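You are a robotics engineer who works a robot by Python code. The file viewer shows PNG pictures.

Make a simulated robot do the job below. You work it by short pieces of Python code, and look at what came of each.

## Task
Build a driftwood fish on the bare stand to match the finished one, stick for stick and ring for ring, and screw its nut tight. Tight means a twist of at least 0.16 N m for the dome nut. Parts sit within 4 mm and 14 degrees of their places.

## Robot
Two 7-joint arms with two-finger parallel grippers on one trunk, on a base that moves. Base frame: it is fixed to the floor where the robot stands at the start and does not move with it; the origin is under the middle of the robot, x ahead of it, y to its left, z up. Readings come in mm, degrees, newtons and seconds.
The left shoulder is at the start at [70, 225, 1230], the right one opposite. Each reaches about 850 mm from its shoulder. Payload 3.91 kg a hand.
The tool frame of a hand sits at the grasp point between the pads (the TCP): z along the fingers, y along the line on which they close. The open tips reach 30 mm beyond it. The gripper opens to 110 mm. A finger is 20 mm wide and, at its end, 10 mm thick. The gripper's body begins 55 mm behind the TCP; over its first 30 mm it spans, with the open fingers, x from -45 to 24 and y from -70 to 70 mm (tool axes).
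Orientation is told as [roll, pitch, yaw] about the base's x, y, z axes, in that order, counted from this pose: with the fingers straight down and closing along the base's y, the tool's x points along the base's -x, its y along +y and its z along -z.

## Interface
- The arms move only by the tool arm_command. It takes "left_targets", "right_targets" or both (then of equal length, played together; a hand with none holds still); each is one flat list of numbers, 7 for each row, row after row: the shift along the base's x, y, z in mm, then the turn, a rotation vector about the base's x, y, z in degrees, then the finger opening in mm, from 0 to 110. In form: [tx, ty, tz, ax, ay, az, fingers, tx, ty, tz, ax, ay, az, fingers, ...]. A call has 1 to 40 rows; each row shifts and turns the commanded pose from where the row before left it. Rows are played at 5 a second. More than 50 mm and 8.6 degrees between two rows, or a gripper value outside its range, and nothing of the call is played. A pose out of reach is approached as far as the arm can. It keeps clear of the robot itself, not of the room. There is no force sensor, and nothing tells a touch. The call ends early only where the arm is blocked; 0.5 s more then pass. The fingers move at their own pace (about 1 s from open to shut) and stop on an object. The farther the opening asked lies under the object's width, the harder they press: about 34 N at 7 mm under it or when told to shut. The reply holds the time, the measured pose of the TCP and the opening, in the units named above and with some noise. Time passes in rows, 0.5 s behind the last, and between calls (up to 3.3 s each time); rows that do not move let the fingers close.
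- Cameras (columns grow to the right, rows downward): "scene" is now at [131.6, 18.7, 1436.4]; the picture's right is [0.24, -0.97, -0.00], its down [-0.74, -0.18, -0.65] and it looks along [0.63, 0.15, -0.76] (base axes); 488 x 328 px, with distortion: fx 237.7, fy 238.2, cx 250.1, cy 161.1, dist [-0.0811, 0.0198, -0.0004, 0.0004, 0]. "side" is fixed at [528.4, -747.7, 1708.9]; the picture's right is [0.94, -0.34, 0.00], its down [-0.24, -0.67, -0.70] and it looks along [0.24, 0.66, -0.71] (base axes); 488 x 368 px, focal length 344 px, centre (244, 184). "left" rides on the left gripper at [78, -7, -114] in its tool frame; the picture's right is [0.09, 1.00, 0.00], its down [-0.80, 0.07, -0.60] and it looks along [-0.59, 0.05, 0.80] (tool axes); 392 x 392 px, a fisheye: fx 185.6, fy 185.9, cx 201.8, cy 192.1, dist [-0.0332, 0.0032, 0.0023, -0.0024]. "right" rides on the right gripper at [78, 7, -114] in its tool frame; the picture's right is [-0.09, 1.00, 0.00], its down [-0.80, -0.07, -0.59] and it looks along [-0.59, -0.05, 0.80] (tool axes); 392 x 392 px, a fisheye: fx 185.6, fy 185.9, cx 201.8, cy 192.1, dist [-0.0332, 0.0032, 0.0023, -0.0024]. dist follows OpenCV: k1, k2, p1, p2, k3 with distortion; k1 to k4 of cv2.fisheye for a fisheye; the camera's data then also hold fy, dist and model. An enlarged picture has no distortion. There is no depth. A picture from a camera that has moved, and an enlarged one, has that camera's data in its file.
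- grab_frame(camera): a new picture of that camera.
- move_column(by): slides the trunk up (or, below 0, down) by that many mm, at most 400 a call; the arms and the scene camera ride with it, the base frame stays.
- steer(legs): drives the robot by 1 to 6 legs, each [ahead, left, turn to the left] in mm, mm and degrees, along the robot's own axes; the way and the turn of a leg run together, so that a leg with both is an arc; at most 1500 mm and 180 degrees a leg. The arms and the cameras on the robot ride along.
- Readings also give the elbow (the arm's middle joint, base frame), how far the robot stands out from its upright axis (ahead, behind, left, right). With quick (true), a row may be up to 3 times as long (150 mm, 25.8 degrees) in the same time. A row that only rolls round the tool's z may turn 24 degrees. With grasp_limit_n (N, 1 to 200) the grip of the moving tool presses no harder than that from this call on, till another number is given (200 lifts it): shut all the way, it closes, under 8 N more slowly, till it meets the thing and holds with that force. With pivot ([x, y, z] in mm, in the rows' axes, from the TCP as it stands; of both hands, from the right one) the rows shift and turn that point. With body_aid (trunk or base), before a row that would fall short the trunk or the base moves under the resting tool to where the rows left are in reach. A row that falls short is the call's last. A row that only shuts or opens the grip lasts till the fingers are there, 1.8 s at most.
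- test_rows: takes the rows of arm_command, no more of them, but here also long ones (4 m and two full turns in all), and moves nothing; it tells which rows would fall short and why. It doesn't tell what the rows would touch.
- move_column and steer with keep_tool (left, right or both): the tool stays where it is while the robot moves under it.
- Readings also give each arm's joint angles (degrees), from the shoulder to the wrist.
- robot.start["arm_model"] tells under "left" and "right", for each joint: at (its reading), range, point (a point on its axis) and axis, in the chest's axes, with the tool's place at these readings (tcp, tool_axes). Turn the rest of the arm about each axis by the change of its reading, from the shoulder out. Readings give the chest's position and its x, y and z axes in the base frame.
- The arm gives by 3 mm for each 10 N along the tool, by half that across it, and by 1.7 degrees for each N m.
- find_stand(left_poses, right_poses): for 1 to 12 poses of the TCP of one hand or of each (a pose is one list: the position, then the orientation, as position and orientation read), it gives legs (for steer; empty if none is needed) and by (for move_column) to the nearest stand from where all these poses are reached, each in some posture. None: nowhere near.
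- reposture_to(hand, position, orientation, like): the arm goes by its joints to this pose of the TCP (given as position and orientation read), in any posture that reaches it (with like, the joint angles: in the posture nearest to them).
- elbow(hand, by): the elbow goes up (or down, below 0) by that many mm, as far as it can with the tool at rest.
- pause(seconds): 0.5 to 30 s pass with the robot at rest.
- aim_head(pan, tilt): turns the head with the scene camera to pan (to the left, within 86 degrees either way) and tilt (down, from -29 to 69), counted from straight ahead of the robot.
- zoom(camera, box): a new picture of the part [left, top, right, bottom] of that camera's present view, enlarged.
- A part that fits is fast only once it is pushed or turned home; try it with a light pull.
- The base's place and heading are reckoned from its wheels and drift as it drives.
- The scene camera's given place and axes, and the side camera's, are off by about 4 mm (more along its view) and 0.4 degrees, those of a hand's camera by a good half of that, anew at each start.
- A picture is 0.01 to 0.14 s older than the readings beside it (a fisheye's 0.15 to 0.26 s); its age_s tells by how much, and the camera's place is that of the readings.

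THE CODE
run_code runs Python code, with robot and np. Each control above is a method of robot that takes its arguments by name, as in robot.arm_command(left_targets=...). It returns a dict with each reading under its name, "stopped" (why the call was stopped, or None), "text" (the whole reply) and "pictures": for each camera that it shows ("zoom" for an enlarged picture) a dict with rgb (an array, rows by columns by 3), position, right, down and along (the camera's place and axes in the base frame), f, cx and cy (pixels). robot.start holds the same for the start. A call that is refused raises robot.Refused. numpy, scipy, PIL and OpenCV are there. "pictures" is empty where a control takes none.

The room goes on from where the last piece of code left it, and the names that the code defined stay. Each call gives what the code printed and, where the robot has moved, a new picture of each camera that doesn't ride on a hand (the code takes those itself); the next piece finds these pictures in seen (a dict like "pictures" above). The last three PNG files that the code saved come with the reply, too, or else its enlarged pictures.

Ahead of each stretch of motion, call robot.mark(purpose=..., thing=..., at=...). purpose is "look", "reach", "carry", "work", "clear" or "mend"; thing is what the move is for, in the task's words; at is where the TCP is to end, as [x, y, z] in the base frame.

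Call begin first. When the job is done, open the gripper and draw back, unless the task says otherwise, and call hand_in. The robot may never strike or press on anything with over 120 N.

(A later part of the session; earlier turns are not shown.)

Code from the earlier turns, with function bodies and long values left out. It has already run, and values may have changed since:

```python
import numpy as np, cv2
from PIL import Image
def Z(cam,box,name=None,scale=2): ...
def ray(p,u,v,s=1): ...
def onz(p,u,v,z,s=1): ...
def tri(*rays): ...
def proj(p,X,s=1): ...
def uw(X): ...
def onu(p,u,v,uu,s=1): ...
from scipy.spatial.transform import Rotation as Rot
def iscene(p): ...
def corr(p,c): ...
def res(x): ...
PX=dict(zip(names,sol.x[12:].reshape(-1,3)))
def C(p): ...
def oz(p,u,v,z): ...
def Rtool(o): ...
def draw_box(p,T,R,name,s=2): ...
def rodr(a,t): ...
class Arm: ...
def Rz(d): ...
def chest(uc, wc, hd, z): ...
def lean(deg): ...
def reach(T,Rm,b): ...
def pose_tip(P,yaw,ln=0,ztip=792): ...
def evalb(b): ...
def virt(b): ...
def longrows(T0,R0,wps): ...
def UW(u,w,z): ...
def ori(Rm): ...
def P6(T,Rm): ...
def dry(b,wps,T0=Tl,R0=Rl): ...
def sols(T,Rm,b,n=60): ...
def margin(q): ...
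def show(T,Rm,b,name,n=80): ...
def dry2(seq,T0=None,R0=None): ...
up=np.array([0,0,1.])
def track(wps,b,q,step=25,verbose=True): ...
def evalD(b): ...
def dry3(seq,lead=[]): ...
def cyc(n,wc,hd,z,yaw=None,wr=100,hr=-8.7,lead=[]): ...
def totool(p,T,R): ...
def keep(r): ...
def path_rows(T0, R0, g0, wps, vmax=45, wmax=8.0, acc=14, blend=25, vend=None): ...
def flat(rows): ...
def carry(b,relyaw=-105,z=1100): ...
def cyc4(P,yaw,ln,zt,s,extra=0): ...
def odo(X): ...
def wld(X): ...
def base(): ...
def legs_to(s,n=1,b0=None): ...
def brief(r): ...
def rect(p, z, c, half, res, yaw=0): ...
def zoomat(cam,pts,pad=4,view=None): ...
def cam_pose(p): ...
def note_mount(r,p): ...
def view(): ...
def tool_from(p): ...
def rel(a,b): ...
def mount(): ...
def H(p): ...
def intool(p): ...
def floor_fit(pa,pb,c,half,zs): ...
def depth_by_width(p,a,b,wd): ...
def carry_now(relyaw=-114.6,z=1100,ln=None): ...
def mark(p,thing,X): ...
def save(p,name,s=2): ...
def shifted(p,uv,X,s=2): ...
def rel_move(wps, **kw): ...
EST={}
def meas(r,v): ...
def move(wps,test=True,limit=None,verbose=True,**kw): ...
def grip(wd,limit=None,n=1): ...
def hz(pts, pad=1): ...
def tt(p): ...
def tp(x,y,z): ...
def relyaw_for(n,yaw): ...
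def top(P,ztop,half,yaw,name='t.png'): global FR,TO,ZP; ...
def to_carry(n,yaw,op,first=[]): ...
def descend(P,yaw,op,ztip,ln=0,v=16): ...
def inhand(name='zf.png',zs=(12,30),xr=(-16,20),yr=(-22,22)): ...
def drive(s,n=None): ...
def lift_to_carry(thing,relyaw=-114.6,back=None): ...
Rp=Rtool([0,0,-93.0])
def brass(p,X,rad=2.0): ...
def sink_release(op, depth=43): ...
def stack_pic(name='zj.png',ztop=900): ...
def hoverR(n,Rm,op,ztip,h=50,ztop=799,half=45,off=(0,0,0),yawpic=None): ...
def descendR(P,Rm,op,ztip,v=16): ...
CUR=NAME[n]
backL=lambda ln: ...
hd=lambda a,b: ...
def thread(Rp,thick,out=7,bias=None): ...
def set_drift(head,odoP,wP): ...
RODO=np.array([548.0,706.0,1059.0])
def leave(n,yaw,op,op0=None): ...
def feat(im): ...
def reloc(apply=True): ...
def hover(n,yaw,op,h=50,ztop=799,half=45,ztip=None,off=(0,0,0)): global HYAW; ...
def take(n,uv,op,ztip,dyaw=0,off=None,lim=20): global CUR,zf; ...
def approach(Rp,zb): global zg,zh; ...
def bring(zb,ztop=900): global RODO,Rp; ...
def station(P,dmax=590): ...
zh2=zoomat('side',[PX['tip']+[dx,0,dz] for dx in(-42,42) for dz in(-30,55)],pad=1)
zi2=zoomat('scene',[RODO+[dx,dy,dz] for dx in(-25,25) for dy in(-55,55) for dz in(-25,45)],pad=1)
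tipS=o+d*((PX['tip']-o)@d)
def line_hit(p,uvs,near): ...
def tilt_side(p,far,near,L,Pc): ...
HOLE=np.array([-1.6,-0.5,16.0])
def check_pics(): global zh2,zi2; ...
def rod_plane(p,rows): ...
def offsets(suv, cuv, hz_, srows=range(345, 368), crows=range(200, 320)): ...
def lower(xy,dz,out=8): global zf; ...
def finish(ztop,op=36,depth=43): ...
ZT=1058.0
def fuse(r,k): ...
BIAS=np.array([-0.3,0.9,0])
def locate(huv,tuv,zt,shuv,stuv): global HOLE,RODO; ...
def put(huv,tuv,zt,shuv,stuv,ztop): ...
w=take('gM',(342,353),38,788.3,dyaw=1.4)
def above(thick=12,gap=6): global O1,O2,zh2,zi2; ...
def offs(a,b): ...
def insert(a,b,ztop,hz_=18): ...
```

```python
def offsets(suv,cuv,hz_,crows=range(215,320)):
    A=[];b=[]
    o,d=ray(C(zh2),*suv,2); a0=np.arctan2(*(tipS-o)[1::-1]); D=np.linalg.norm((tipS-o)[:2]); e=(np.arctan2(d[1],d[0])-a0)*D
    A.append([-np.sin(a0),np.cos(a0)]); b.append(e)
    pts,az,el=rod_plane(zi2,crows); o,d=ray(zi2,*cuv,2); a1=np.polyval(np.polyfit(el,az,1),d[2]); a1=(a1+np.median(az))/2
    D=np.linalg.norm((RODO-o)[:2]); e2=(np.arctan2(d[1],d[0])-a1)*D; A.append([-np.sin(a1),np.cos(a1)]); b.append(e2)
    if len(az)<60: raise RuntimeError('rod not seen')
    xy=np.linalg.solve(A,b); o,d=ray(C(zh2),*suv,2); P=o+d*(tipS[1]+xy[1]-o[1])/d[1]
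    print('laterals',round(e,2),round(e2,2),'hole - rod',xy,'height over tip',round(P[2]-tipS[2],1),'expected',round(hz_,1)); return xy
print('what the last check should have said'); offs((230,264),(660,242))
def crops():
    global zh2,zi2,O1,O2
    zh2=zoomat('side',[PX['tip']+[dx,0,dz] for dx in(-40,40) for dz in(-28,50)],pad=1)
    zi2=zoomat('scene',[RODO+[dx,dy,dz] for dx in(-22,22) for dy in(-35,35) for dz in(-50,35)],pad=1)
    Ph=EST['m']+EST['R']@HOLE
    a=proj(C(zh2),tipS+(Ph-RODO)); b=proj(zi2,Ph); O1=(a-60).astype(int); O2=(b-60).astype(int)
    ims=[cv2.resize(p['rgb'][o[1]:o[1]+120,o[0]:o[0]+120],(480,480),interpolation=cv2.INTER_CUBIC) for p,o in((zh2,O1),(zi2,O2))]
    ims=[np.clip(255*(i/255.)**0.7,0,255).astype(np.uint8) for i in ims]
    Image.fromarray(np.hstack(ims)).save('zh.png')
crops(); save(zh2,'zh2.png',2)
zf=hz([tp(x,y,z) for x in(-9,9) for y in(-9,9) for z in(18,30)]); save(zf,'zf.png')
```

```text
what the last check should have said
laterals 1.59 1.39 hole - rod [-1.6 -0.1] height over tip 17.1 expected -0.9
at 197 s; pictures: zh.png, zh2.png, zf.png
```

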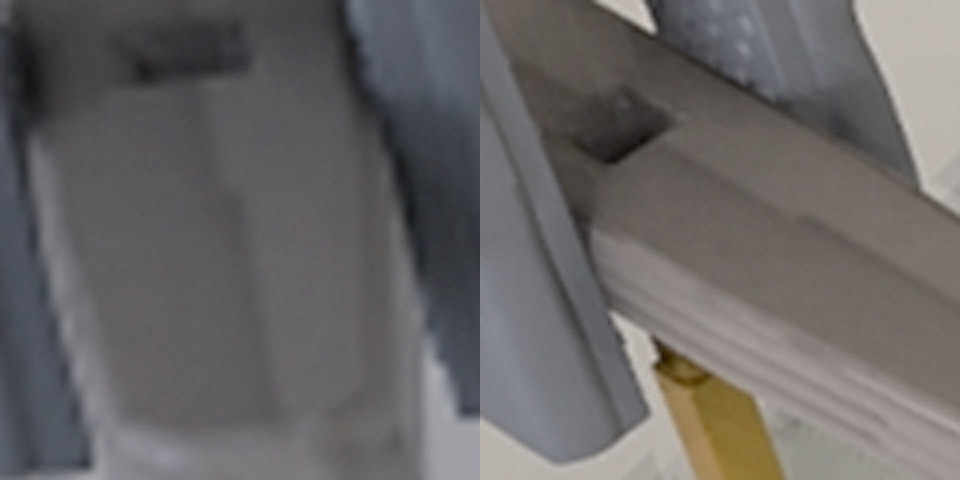

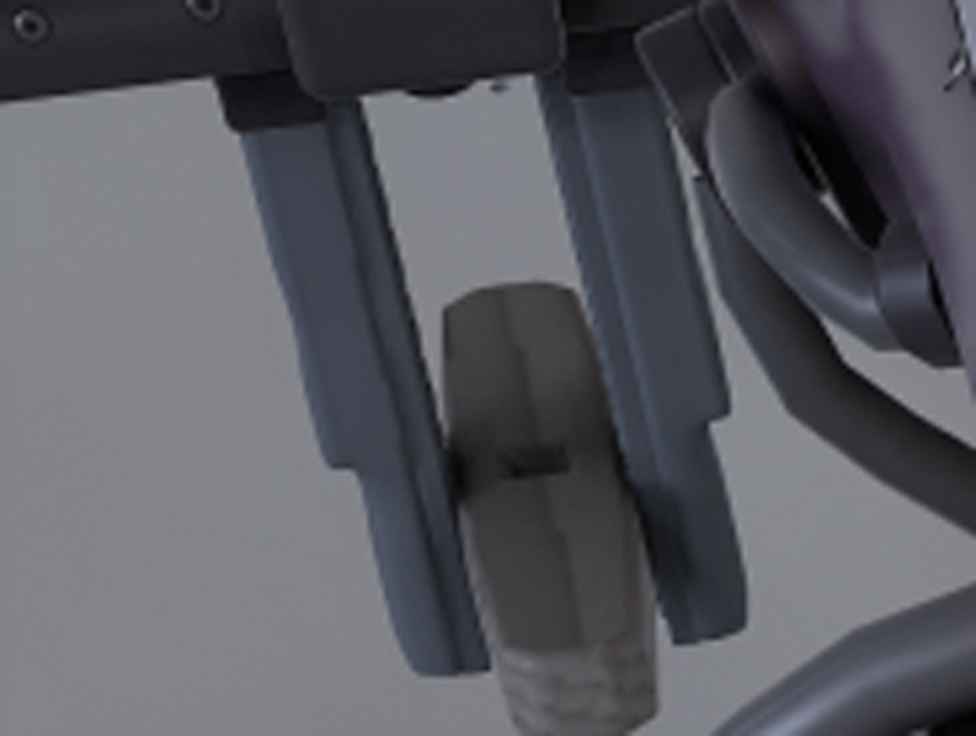

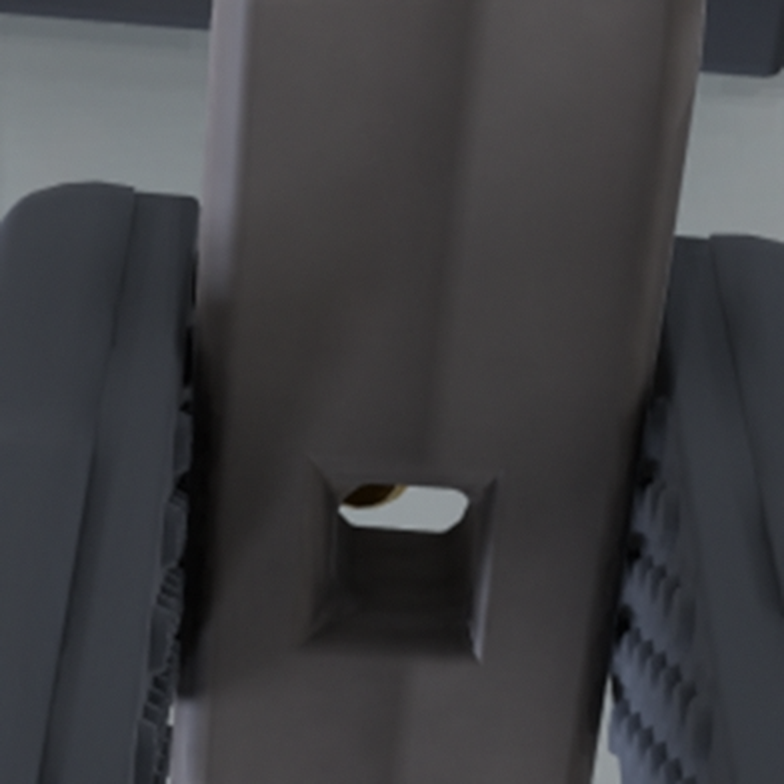

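```python
print('tilt',tilt_side(zh2,(515,283),(570,650),124,PX['tip']+[0,0,12]))
qq=shifted(C(zh2),(582,657),EST['m']+Rp@np.array([-10,0,30.]),2)[0]; t=tt(zf)
for z in(6,8,10,12): h=onz(t,398,560,z,2); print(h,proj(qq,EST['m']+Rp@h,2))
mark('mend',CUR,RODO+[0,0,10])
EST['T']=np.array([534.2,712.6,1070.7]); T=EST['T'].copy(); R=EST['R']
move([(T+[0,0,5.3],R,0,4),(T+[-2.7,0,5.5],R,0,1.5),(T+[-2.7,0,1.5],R,0,3)],blend=0)
zf=hz([tp(x,y,z) for x in(-9,9) for y in(-9,9) for z in(10,24)]); save(zf,'zf.png')
```

```text
tilt (np.float64(0.22252035113842794), np.float64(-2.75))
[ 3.5 -0.9  6. ] [520.9 436.8]
[ 2.2 -0.8  8. ] [526.3 455.5]
[ 1.  -0.7 10. ] [531.8 474.3]
[-0.2 -0.6 12. ] [537.2 493. ]
5 rows t 198.1 at [ 532.3  712.4 1073.8] off [ 2.8 -0.5  5.4] [0.29, -0.36, 0.28] grip 21.4 j [122, 47, -135, 82, -73, 24, 6] elb [ 373.  611. 1402.]
at 198 s; pictures: scene, side, zf.png
```

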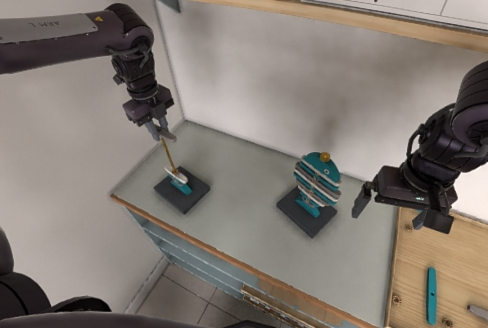

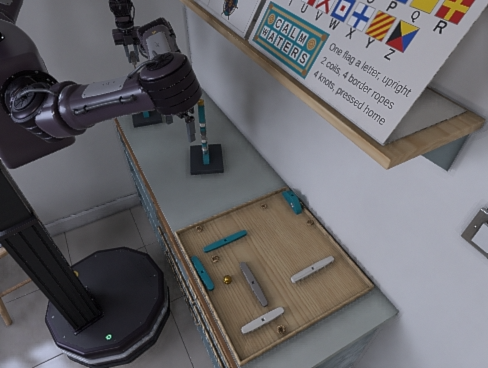

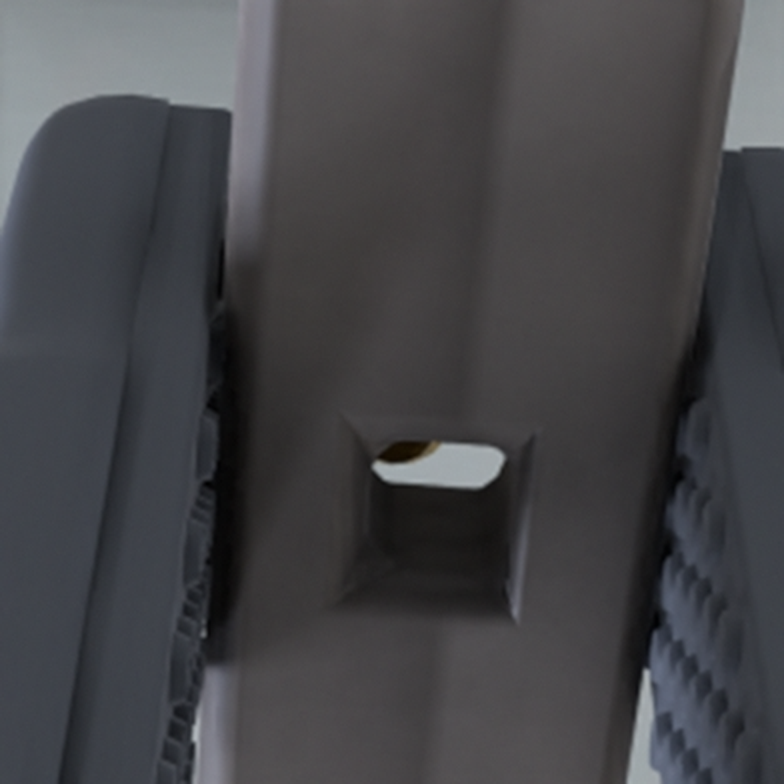

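```python
EST['T']=np.array([531.5,712.6,1072.2]); T=EST['T'].copy()
HOLE=np.array([1.4,-0.7,9.3])
R2=Rot.from_rotvec(Rp[:,1]*np.radians(2.5)).as_matrix()@Rp
move([(T+Rp@HOLE-R2@HOLE+[0.3,0,8],R2,0,4)],blend=0)
print('measured',EST['m'])
zf=hz([tp(x,y,z) for x in(-9,9) for y in(-9,9) for z in(10,24)]); save(zf,'zf.png'); crops()
```

```text
4 rows t 199.2 at [ 531.5  712.3 1080.4] off [-0.9  0.3  1. ] [-0.2, 0.15, 0.14] grip 21.4 j [125, 46, -137, 84, -73, 23, 8] elb [ 376.  608. 1408.]
measured [ 530.9  712.5 1081.2]
at 199 s; pictures: scene, side, zf.png, zh.png
```

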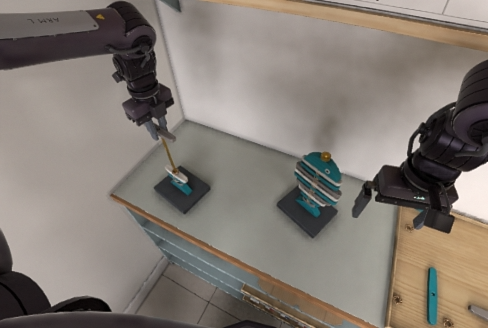

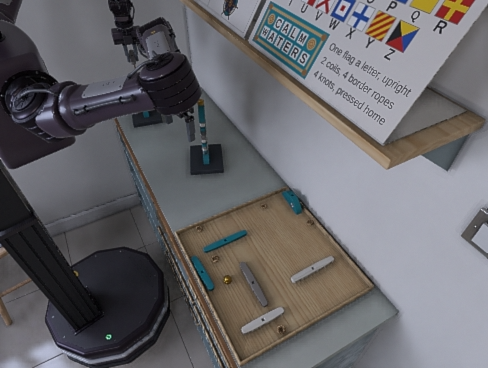

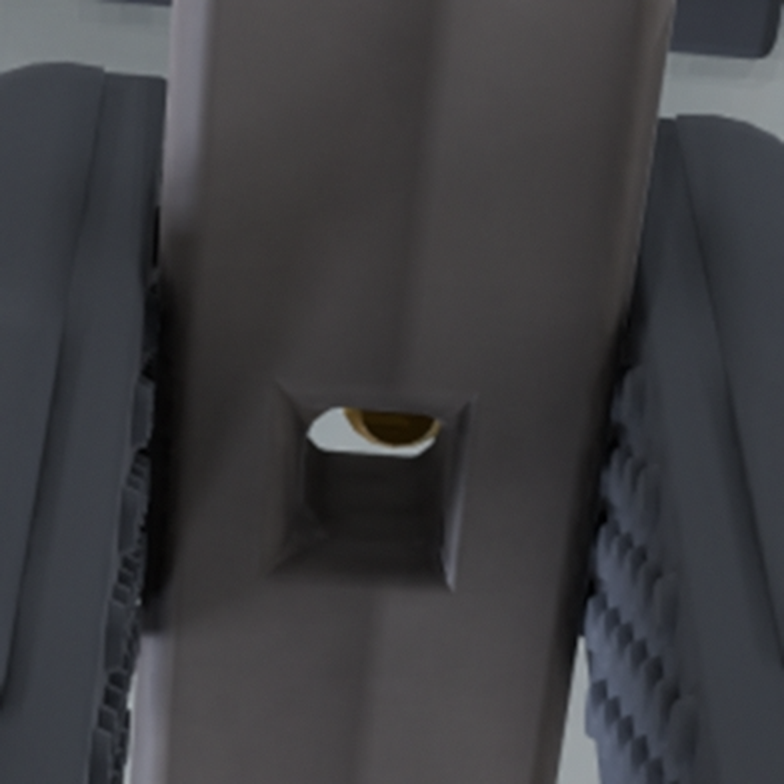

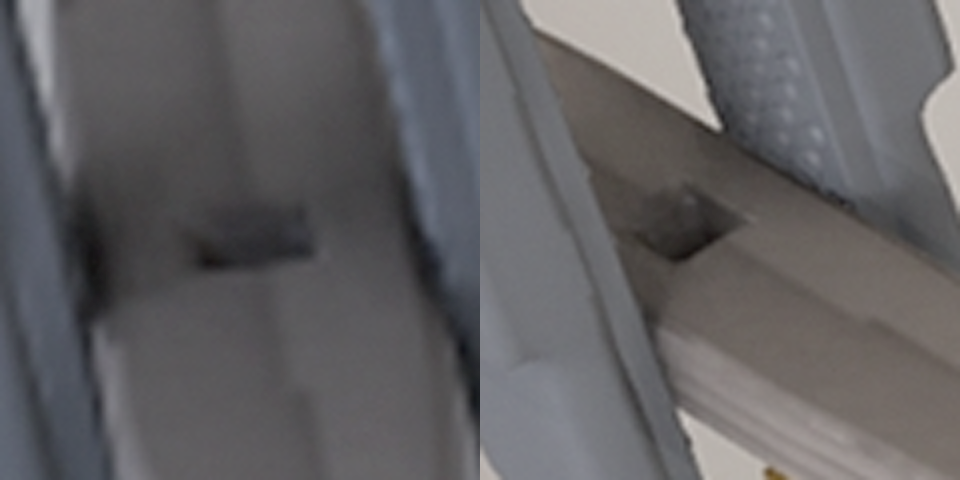

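```python
xy=offs((250,236),(684,221))
t=tt(zf)
for nme,q,z in(('top far',(362,582),9.3),('top near',(375,389),9.3),('bore bottom far',(368,455),20.3)): print(nme,onz(t,*q,z,2))
for z in(22,23,24,25): print('tip',onz(t,396,409,z,2))
```

```text
laterals 1.16 2.09 hole - rod [-1.1  2.5] height over tip 15.7 expected 13.9
top far [-6.8 -0.2  9.3]
top near [ 4.3 -0.6  9.3]
bore bottom far [-6.2  0.  20.3]
tip [-4.3  1.4 22. ]
tip [-4.9  1.4 23. ]
tip [-5.5  1.5 24. ]
tip [-6.1  1.6 25. ]
at 199 s; pictures: none, as the robot has not moved
```

```python
def engage(xy,gap,deep=5):
    global zf
    T=EST['T']-np.r_[xy,0]; R=EST['R']; z0=EST['m'][2]
    move([(T-0.5*up,R,0,3),(T-(gap+deep)*up,R,0,4)],blend=0.8)
    zf=inhand(zs=(HOLE[2]-4,HOLE[2]+12),xr=(-12,12),yr=(-12,12)); went=z0-EST['m'][2]
    print('went down',round(went,1),'of',round(gap+deep,1)); return went>gap+deep-2.3
ok=engage(xy*0.8,3.5)
print(ok)
```

```text
3 rows t 200.2 at [ 532.3  710.4 1072. ] off [-0.4  0.4  0.3] [-0.13, 0.17, 0.09] grip 21.4 j [124, 46, -136, 84, -72, 22, 8] elb [ 375.  609. 1404.]
went down 8.9 of 8.5
True
at 200 s; pictures: scene, side, zf.png
```

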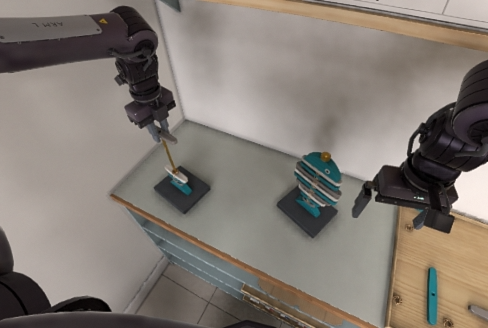

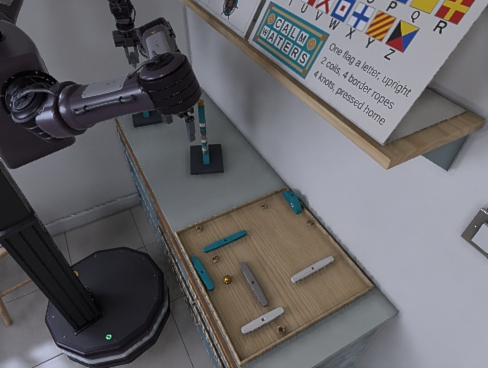

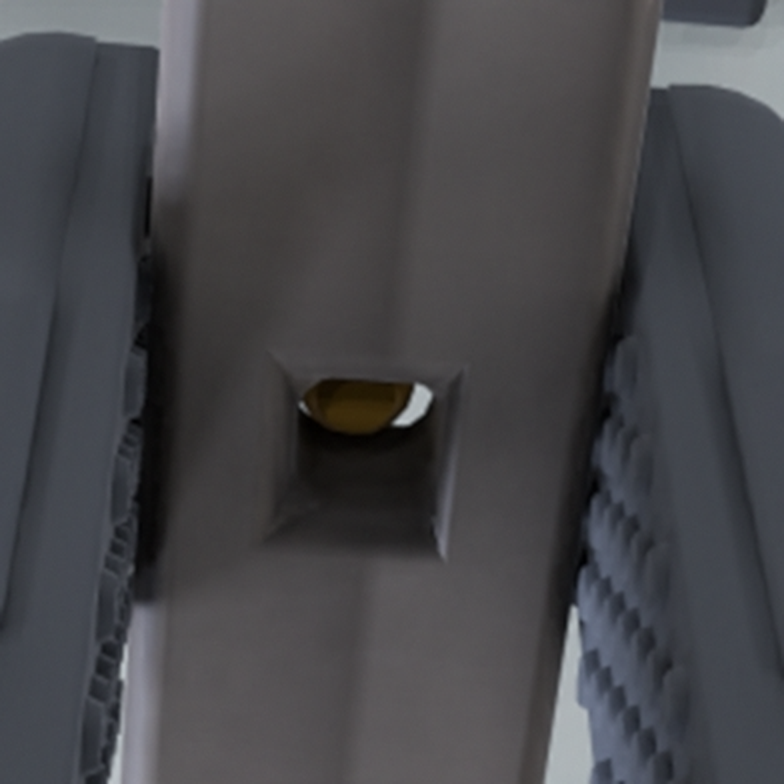

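```python
mark('carry',CUR,RODO+[0,0,-43])
RODO[:2]=(EST['T']+EST['R']@HOLE)[:2]
finish(910)
leave('rA',-100,36)
hover('rA',-100,36,ztop=790.6,half=42)
```

```text
grip 36.5 t 202.3 off [0.3 0.1 0.2]
DR [ -6.3 -11.1   2.2]
11 rows t 205.0 at [ 428.5  509.7 1099.9] off [ 0.4 -0.9 -0.5] [0.35, 0.39, 0.06] grip 36.5 j [134, 55, -126, 132, -77, 19, 82] elb [ 319.  627. 1418.]
legs [[40.8, -211.8, -42.4]] landed off [  8.  -11.5   0.8] t 207.8 hand off [-4.3  3.3 -0.6]
reloc shift [-0.8 -1.2  0. ] turn 0.4 score 0.76
DR [ -8.4 -17.9   2.6]
10 rows t 210.2 at [858.1   4.8 868. ] off [-1.1  0.5 -2.6] [-0.03, 0.21, -0.15] grip 36.5 j [87, 28, -125, 62, -56, 14, 50] elb [ 698.   51. 1281.]
mm per px 0.11666666666666667
at 210 s; pictures: scene, side, zj.png, t.png
```

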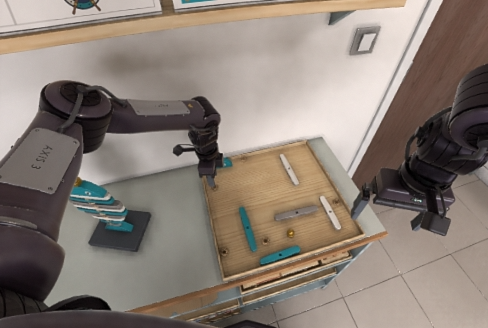

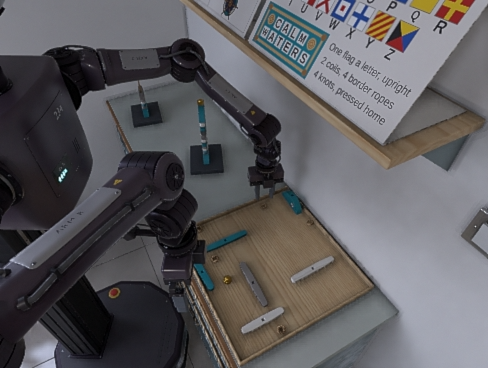

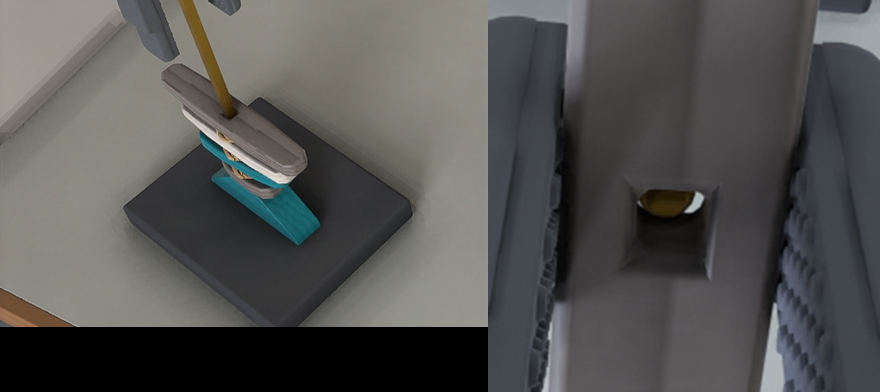

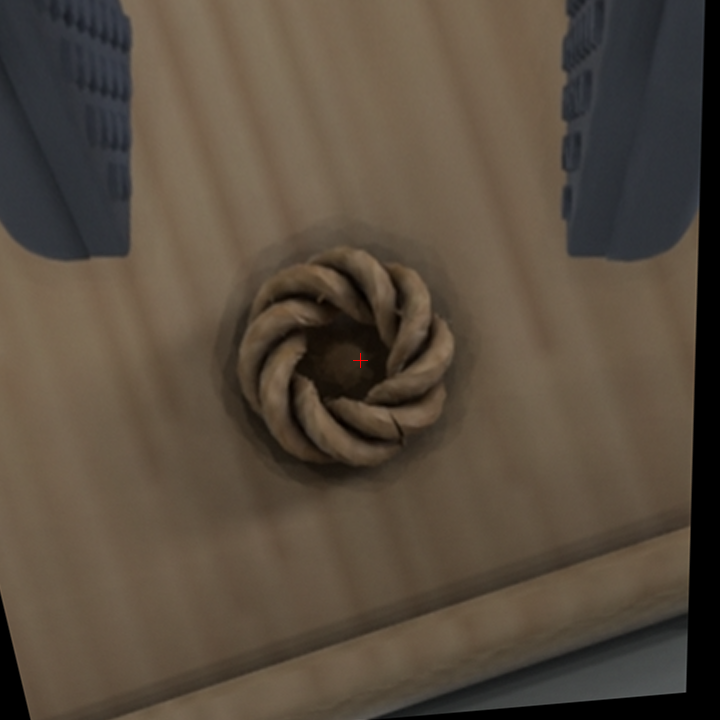

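```python
w=take('rA',(346,356),36,788.3,lim=15)
if 21<w<26: bring(31)
```

```text
off model [ 1.6 -0.7]
4 rows t 211.5 at [859.9   4.6 818.5] off [-1.2  2.5  0.8] [-0.02, 0.17, -0.18] grip 36.5 j [81, 24, -125, 54, -52, 14, 48] elb [ 689.   32. 1249.]
grip 24.3 t 213.0 off [-0.5  2.4  0.2]
11 rows t 215.7 at [ 654.3   37.2 1099.8] off [-0.8 -1.1 -0.6] [0.19, -0.17, 0.27] grip 24.3 j [132, 55, -124, 130, -76, 18, 46] elb [ 640.  210. 1419.]
legs [[-45.8, 218.9, 42.6]] landed off [-3.1  2.  -0.1] t 218.2 hand off [ 5.  -2.6 -0.6]
8 rows t 220.6 at [ 490.7  710.9 1113. ] off [-1.3  2.6  0. ] [0.03, -0.23, 0.01] grip 24.3 j [128, 52, -134, 87, -78, 23, 4] elb [ 336.  628. 1417.]
at 221 s; pictures: scene, side, zg.png, zh.png
```

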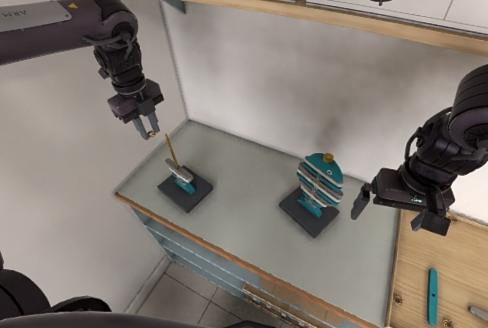

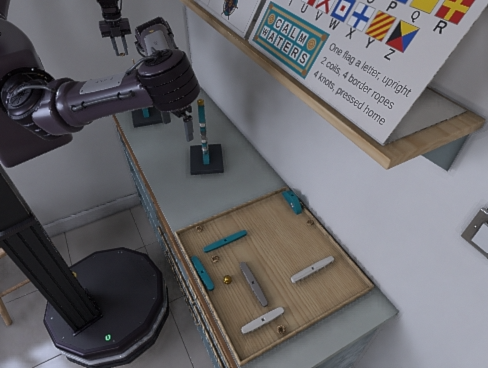

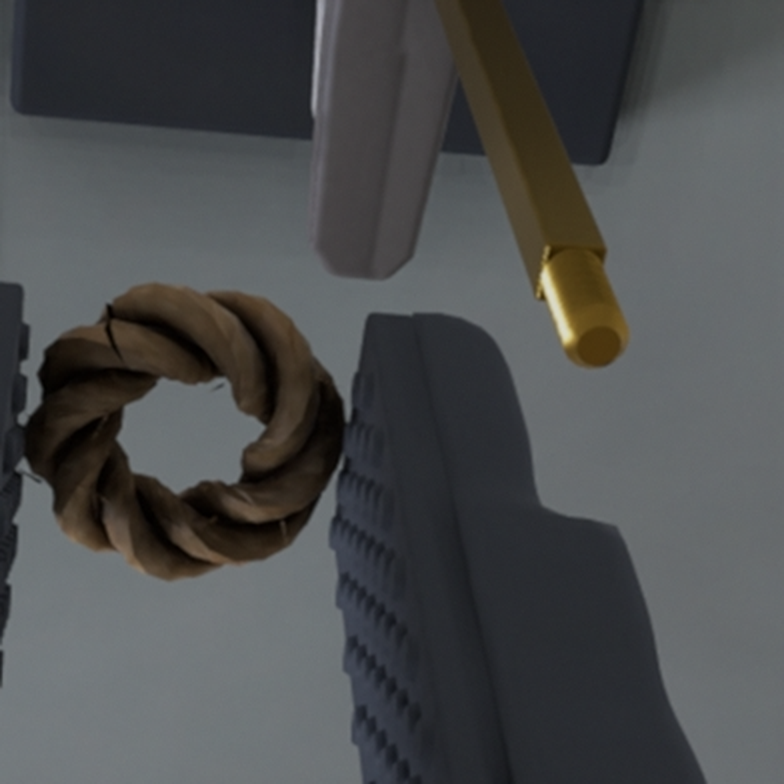

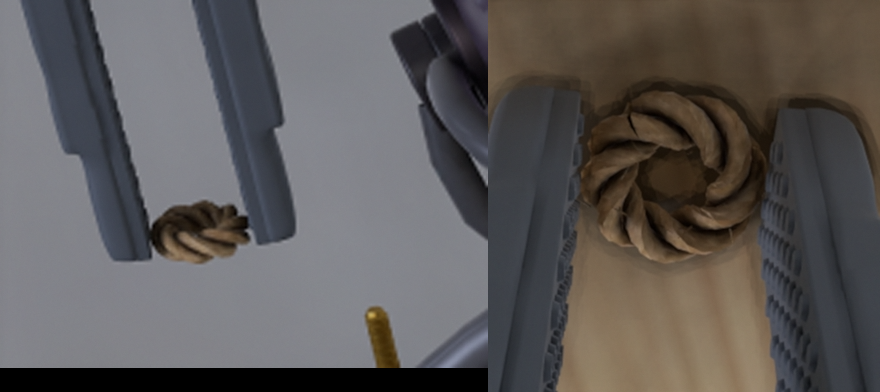

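```python
BIAS=np.array([-0.3,0.4,0])
put((187,433),(599,346),27,(200,231),(376,312),920)
leave('tL',-171.9,38)
hover('tL',-171.9,38,half=82,ztop=798.5)
```

```text
first z 1059.5
hole [-0.5  0.1 28. ] tip [ 528.5  707.6 1058.4] [0.29, 0.29] moved [ 4.1 -1.5  0.4]
7 rows t 222.7 at [ 528.4  708.4 1077.6] off [ 0.8 -0.4  0.4] [-0.1, 0.0, 0.02] grip 24.2 j [120, 45, -133, 80, -73, 24, 6] elb [ 377.  608. 1404.]
brass 0.7717003567181926
grip 36.2 t 225.6 off [-0.2  0.1 -0.1]
DR [ -4.3 -19.4   2.6]
11 rows t 228.2 at [ 418.2  511.4 1100. ] off [-0.2  0.3  0.1] [0.16, 0.02, -0.08] grip 38.6 j [130, 57, -122, 131, -79, 18, 10] elb [ 310.  638. 1410.]
legs [[35.9, -196.2, -40.0]] landed off [-1.9  0.2 -0.3] t 230.6 hand off [1.5 2.2 0.9]
reloc shift [-4.1  0.2  0. ] turn 0.0 score 0.75
DR [ -8.5 -19.2   2.6]
10 rows t 233.7 at [ 690.7 -103.   868.8] off [ 1.2 -1.2 -0.1] [0.09, -0.05, -0.16] grip 38.6 j [92, 13, -126, 87, -54, 4, 11] elb [ 674.   16. 1300.]
mm per px 0.22777777777777777
at 234 s; pictures: scene, side, zj.png, t.png
```

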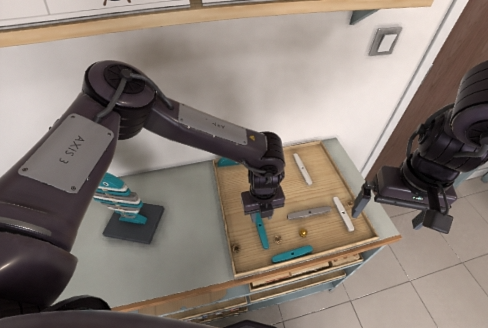

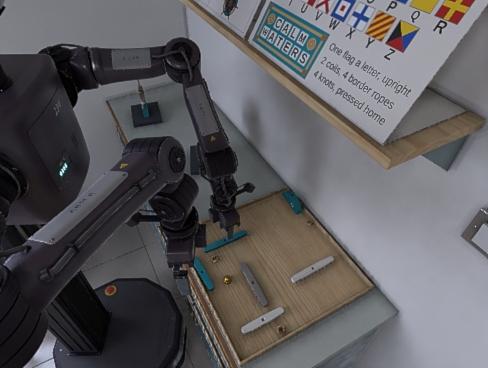

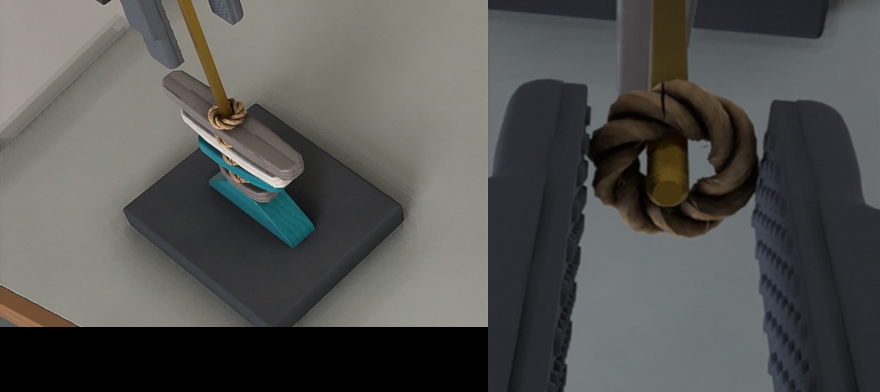

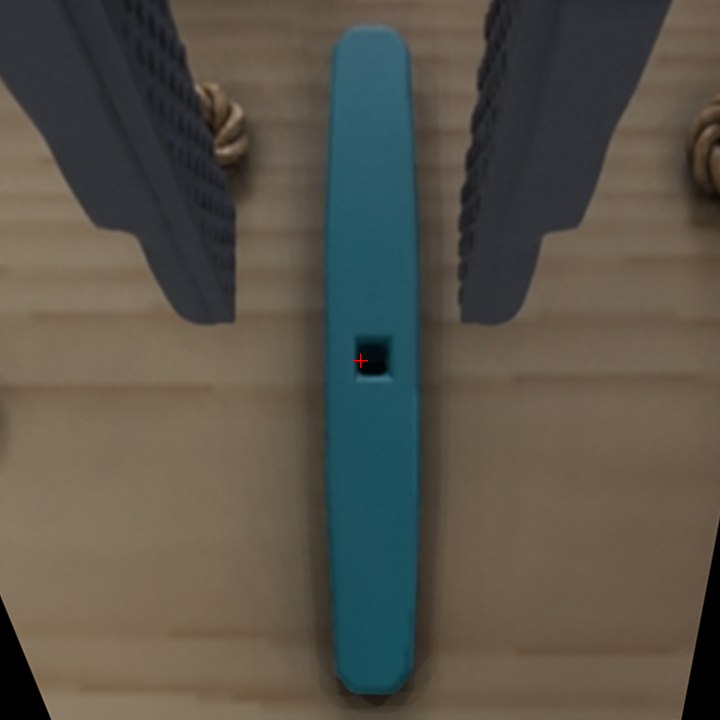

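```python
w=take('tL',(373,358),38,788.3,dyaw=0.3)
if 20<w<24: bring(32)
```

```text
off model [-1.   2.8]
4 rows t 234.9 at [689.1 -99.6 818.3] off [ 0.3 -0.4  0. ] [0.24, 0.06, -0.02] grip 38.6 j [86, 11, -128, 81, -51, 2, 8] elb [ 670.    7. 1267.]
grip 21.6 t 236.1 off [-1.  -1.1  0.6]
11 rows t 239.3 at [ 639.2   78.3 1100.1] off [ 0.4 -1.5  0.3] [-0.09, -0.11, 0.08] grip 21.7 j [132, 56, -124, 131, -77, 18, 46] elb [ 625.  253. 1416.]
legs [[-31.5, 192.1, 40.3]] landed off [ 1.5 -1.7  0.7] t 241.8 hand off [-2.3 -2.7  0. ]
8 rows t 244.5 at [ 491.5  707.9 1113.6] off [ 0.1 -0.2 -1.5] [-0.01, -0.07, -0.09] grip 21.7 j [128, 51, -133, 86, -79, 23, 4] elb [ 340.  618. 1415.]
at 245 s; pictures: scene, side, zg.png, zh.png
```

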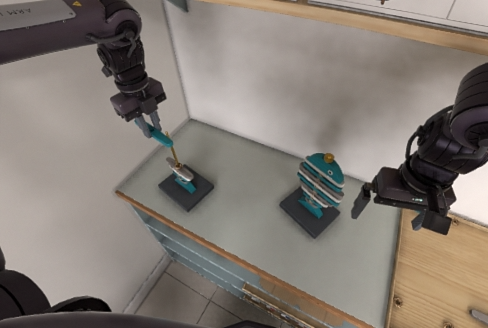

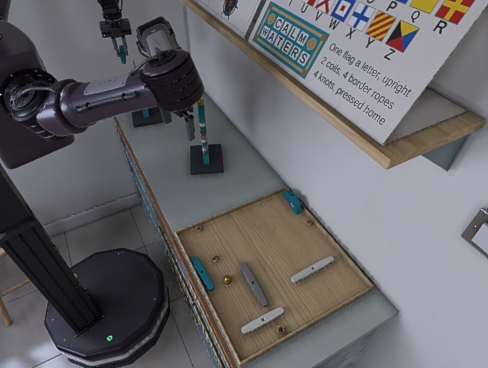

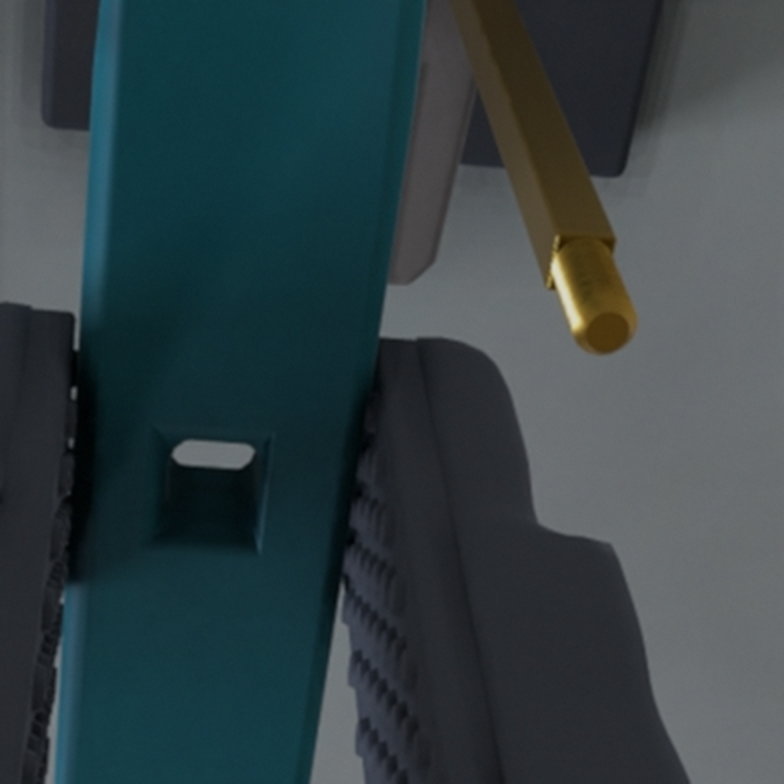

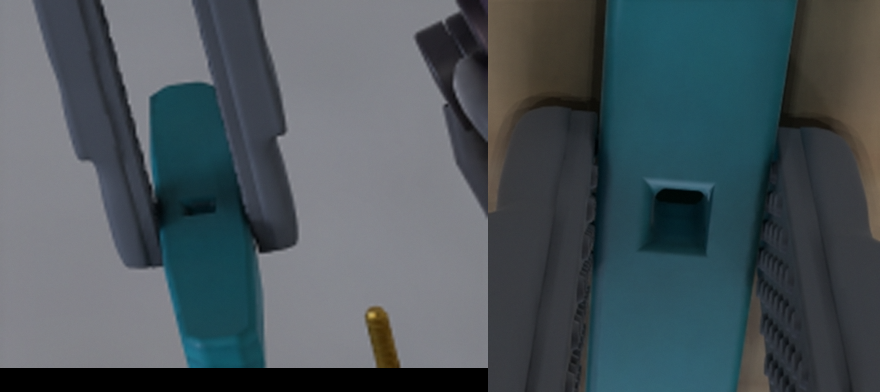

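```python
def above(thick=12,gap=4):
    X=RODO+BIAS; Ta=X-Rp@HOLE+(thick+gap)*up
    move([(Ta+9*up,Rp,0,18),(Ta,Rp,0,6)],blend=4)
    look3()
def look3():
    global zf
    crops(); zf=hz([EST['T']+EST['R']@(HOLE+[x,y,z]) for x in(-7,7) for y in(-7,7) for z in(0,10)])
    a=np.array(Image.open('zh.png')); Image.fromarray(np.hstack([a,cv2.resize(zf['rgb'],(480,480),interpolation=cv2.INTER_CUBIC)])).save('zh.png')
locate((209,489),(608,331),20.2,(199,206),(376,312))
above()
```

```text
first z 1059.3
hole [ 0.6 -0.5 20.4] tip [ 527.6  708.6 1059.1] [0.06, 0.06] moved [3.2 0.7 1.1]
5 rows t 246.0 at [ 527.4  708.6 1095.3] off [-1.5  1.  -0.7] [-0.01, -0.1, -0.12] grip 21.7 j [122, 44, -134, 79, -74, 26, 4] elb [ 372.  605. 1411.]
at 246 s; pictures: scene, side, zh.png
```

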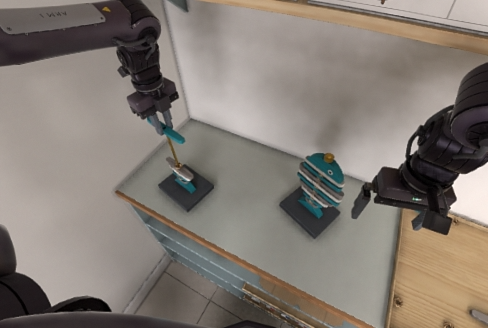

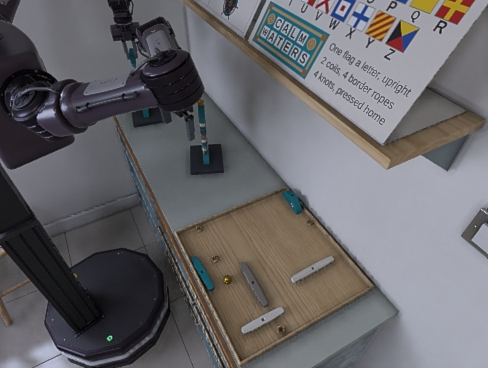

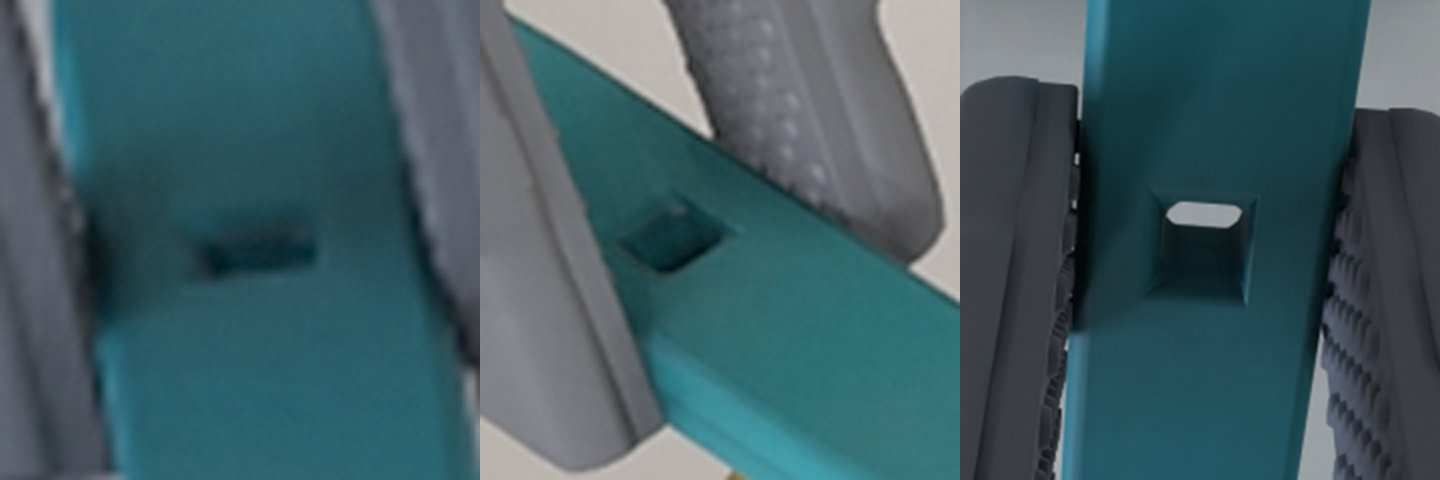

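```python
xy=offs((253,243),(674,236)); xy2=(EST['m']+EST['R']@HOLE-RODO)[:2]; print('by readings',xy2)
if np.abs(xy-xy2).max()<2:
    ok=engage(0.8*(0.65*xy+0.35*xy2),4)
```

```text
laterals 1.19 0.66 hole - rod [-1.2 -1. ] height over tip 16.2 expected 16.4
by readings [-1.8  1.4]
at 246 s; pictures: none, as the robot has not moved
```

```python
def done(ztop):
    mark('carry',CUR,RODO+[0,0,-43]); RODO[:2]=(EST['T']+EST['R']@HOLE)[:2]; finish(ztop)
ok=engage(np.array([-1.1,0.0]),4)
```

```text
3 rows t 246.9 at [ 528.3  709.1 1086.3] off [-0.8  1.5  0. ] [0.03, -0.07, -0.05] grip 21.7 j [121, 44, -134, 79, -74, 25, 4] elb [ 377.  604. 1408.]
went down 8.5 of 9
at 247 s; pictures: scene, side, zf.png
```

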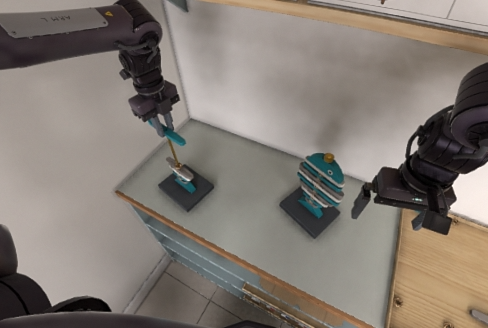

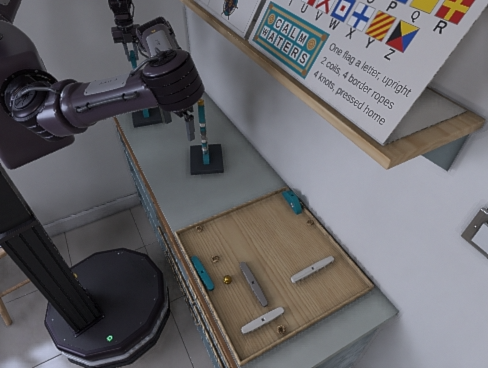

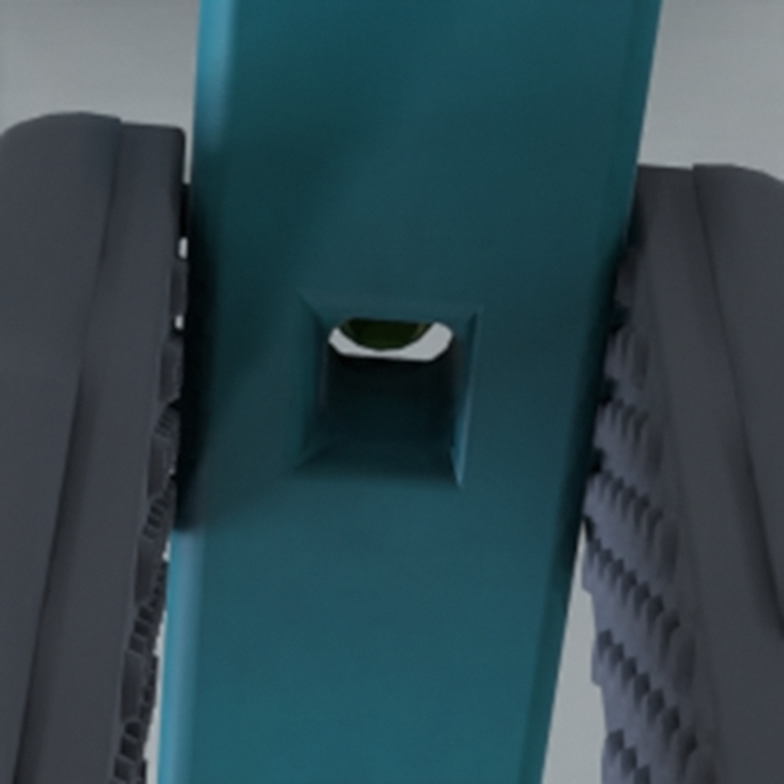

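```python
def sink_release(op,depth=43,dxy=(0,0)):
    T=EST['T'].copy(); T[2]=RODO[2]-depth; T[:2]+=dxy; z0=EST['m'][2]; dz=EST['T'][2]-T[2]
    move([(T,EST['R'],0,14)],verbose=False,acc=6)
    went=z0-EST['m'][2]; print('sank',round(went,1),'of',round(dz,1))
    p=inhand('zf.png',zs=(0,30))
    if went<dz-3.5: raise RuntimeError('held up')
    mark('clear',CUR,RODO+55*up); grip(op)
done(930)
leave('rF',-130,36)
hover('rF',-130,36,ztop=790.6,half=50)
```

```text
sank 70.3 of 70.2
grip 35.2 t 249.8 off [0.2 0.3 0.4]
DR [ -5.1 -17.3   2.6]
11 rows t 252.9 at [ 420.   508.5 1099.8] off [ 2.3 -1.2 -0.7] [0.09, 0.04, 0.14] grip 35.2 j [130, 56, -122, 130, -78, 18, 55] elb [ 311.  627. 1412.]
legs [[48.9, -228.7, -47.7]] landed off [ 2.6 -2.1  1.8] t 255.9 hand off [ 0.7 -1.9  0.6]
reloc shift [-3.3  6.5  0. ] turn 0.6 score 0.76
DR [-10.3 -19.3   3.2]
10 rows t 258.9 at [ 641.7 -147.8  868.9] off [-0.4  0.1  0.4] [-0.02, -0.22, 0.15] grip 35.2 j [93, 19, -127, 101, -54, -4, 64] elb [ 693.  -43. 1304.]
mm per px 0.1388888888888889
at 259 s; pictures: scene, side, zj.png, t.png
```

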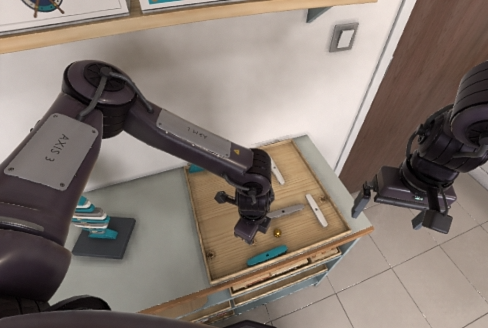

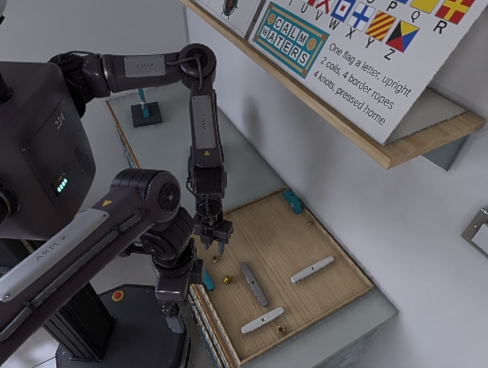

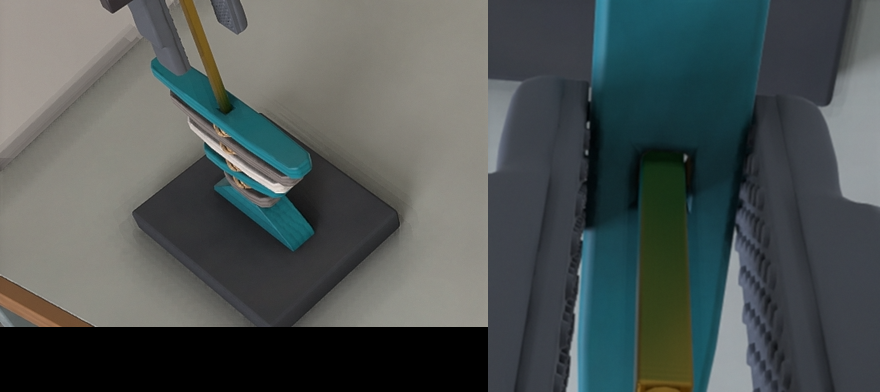

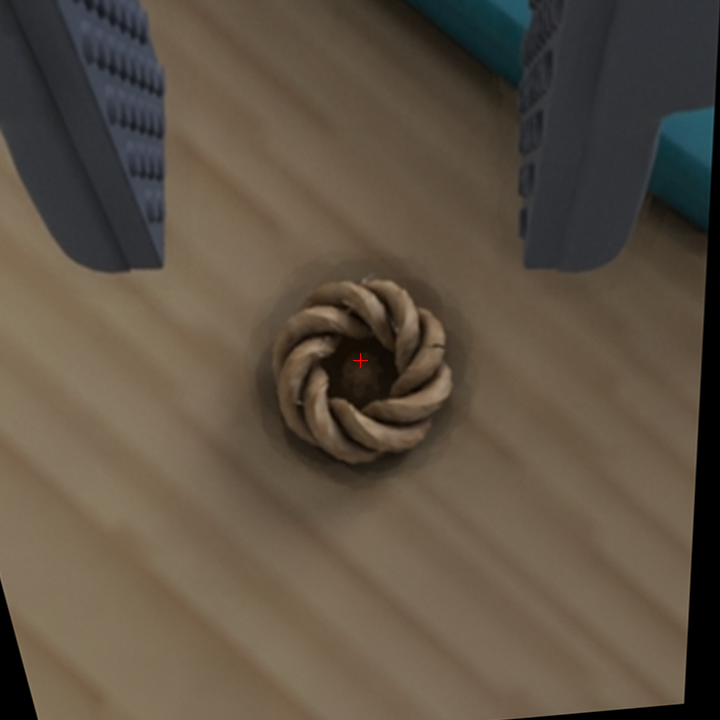

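```python
w=take('rF',(362,370),36,787.9,lim=15)
if 21<w<26: bring(31)
```

```text
off model [0.6 1.3]
4 rows t 260.1 at [ 642.7 -146.2  817.9] off [ 0.3  1.2 -0.1] [0.08, -0.0, -0.08] grip 35.2 j [82, 18, -125, 92, -53, -9, 58] elb [ 691.  -41. 1254.]
grip 24.1 t 261.3 off [ 0.5  1.1 -0.7]
11 rows t 264.2 at [ 658.7    3.9 1100.1] off [0.  0.3 0.4] [-0.08, 0.11, 0.21] grip 24.1 j [131, 56, -123, 131, -78, 18, 45] elb [ 656.  172. 1415.]
legs [[-53.0, 234.9, 45.8]] landed off [-1.9 -1.   0.3] t 267.2 hand off [ 0.7 -1.2  0.7]
8 rows t 269.2 at [ 481.9  713.6 1112.8] off [-0.   0.7 -0.7] [0.05, -0.03, 0.05] grip 24.1 j [126, 52, -131, 86, -80, 22, 3] elb [ 342.  620. 1414.]
at 269 s; pictures: scene, side, zg.png, zh.png
```

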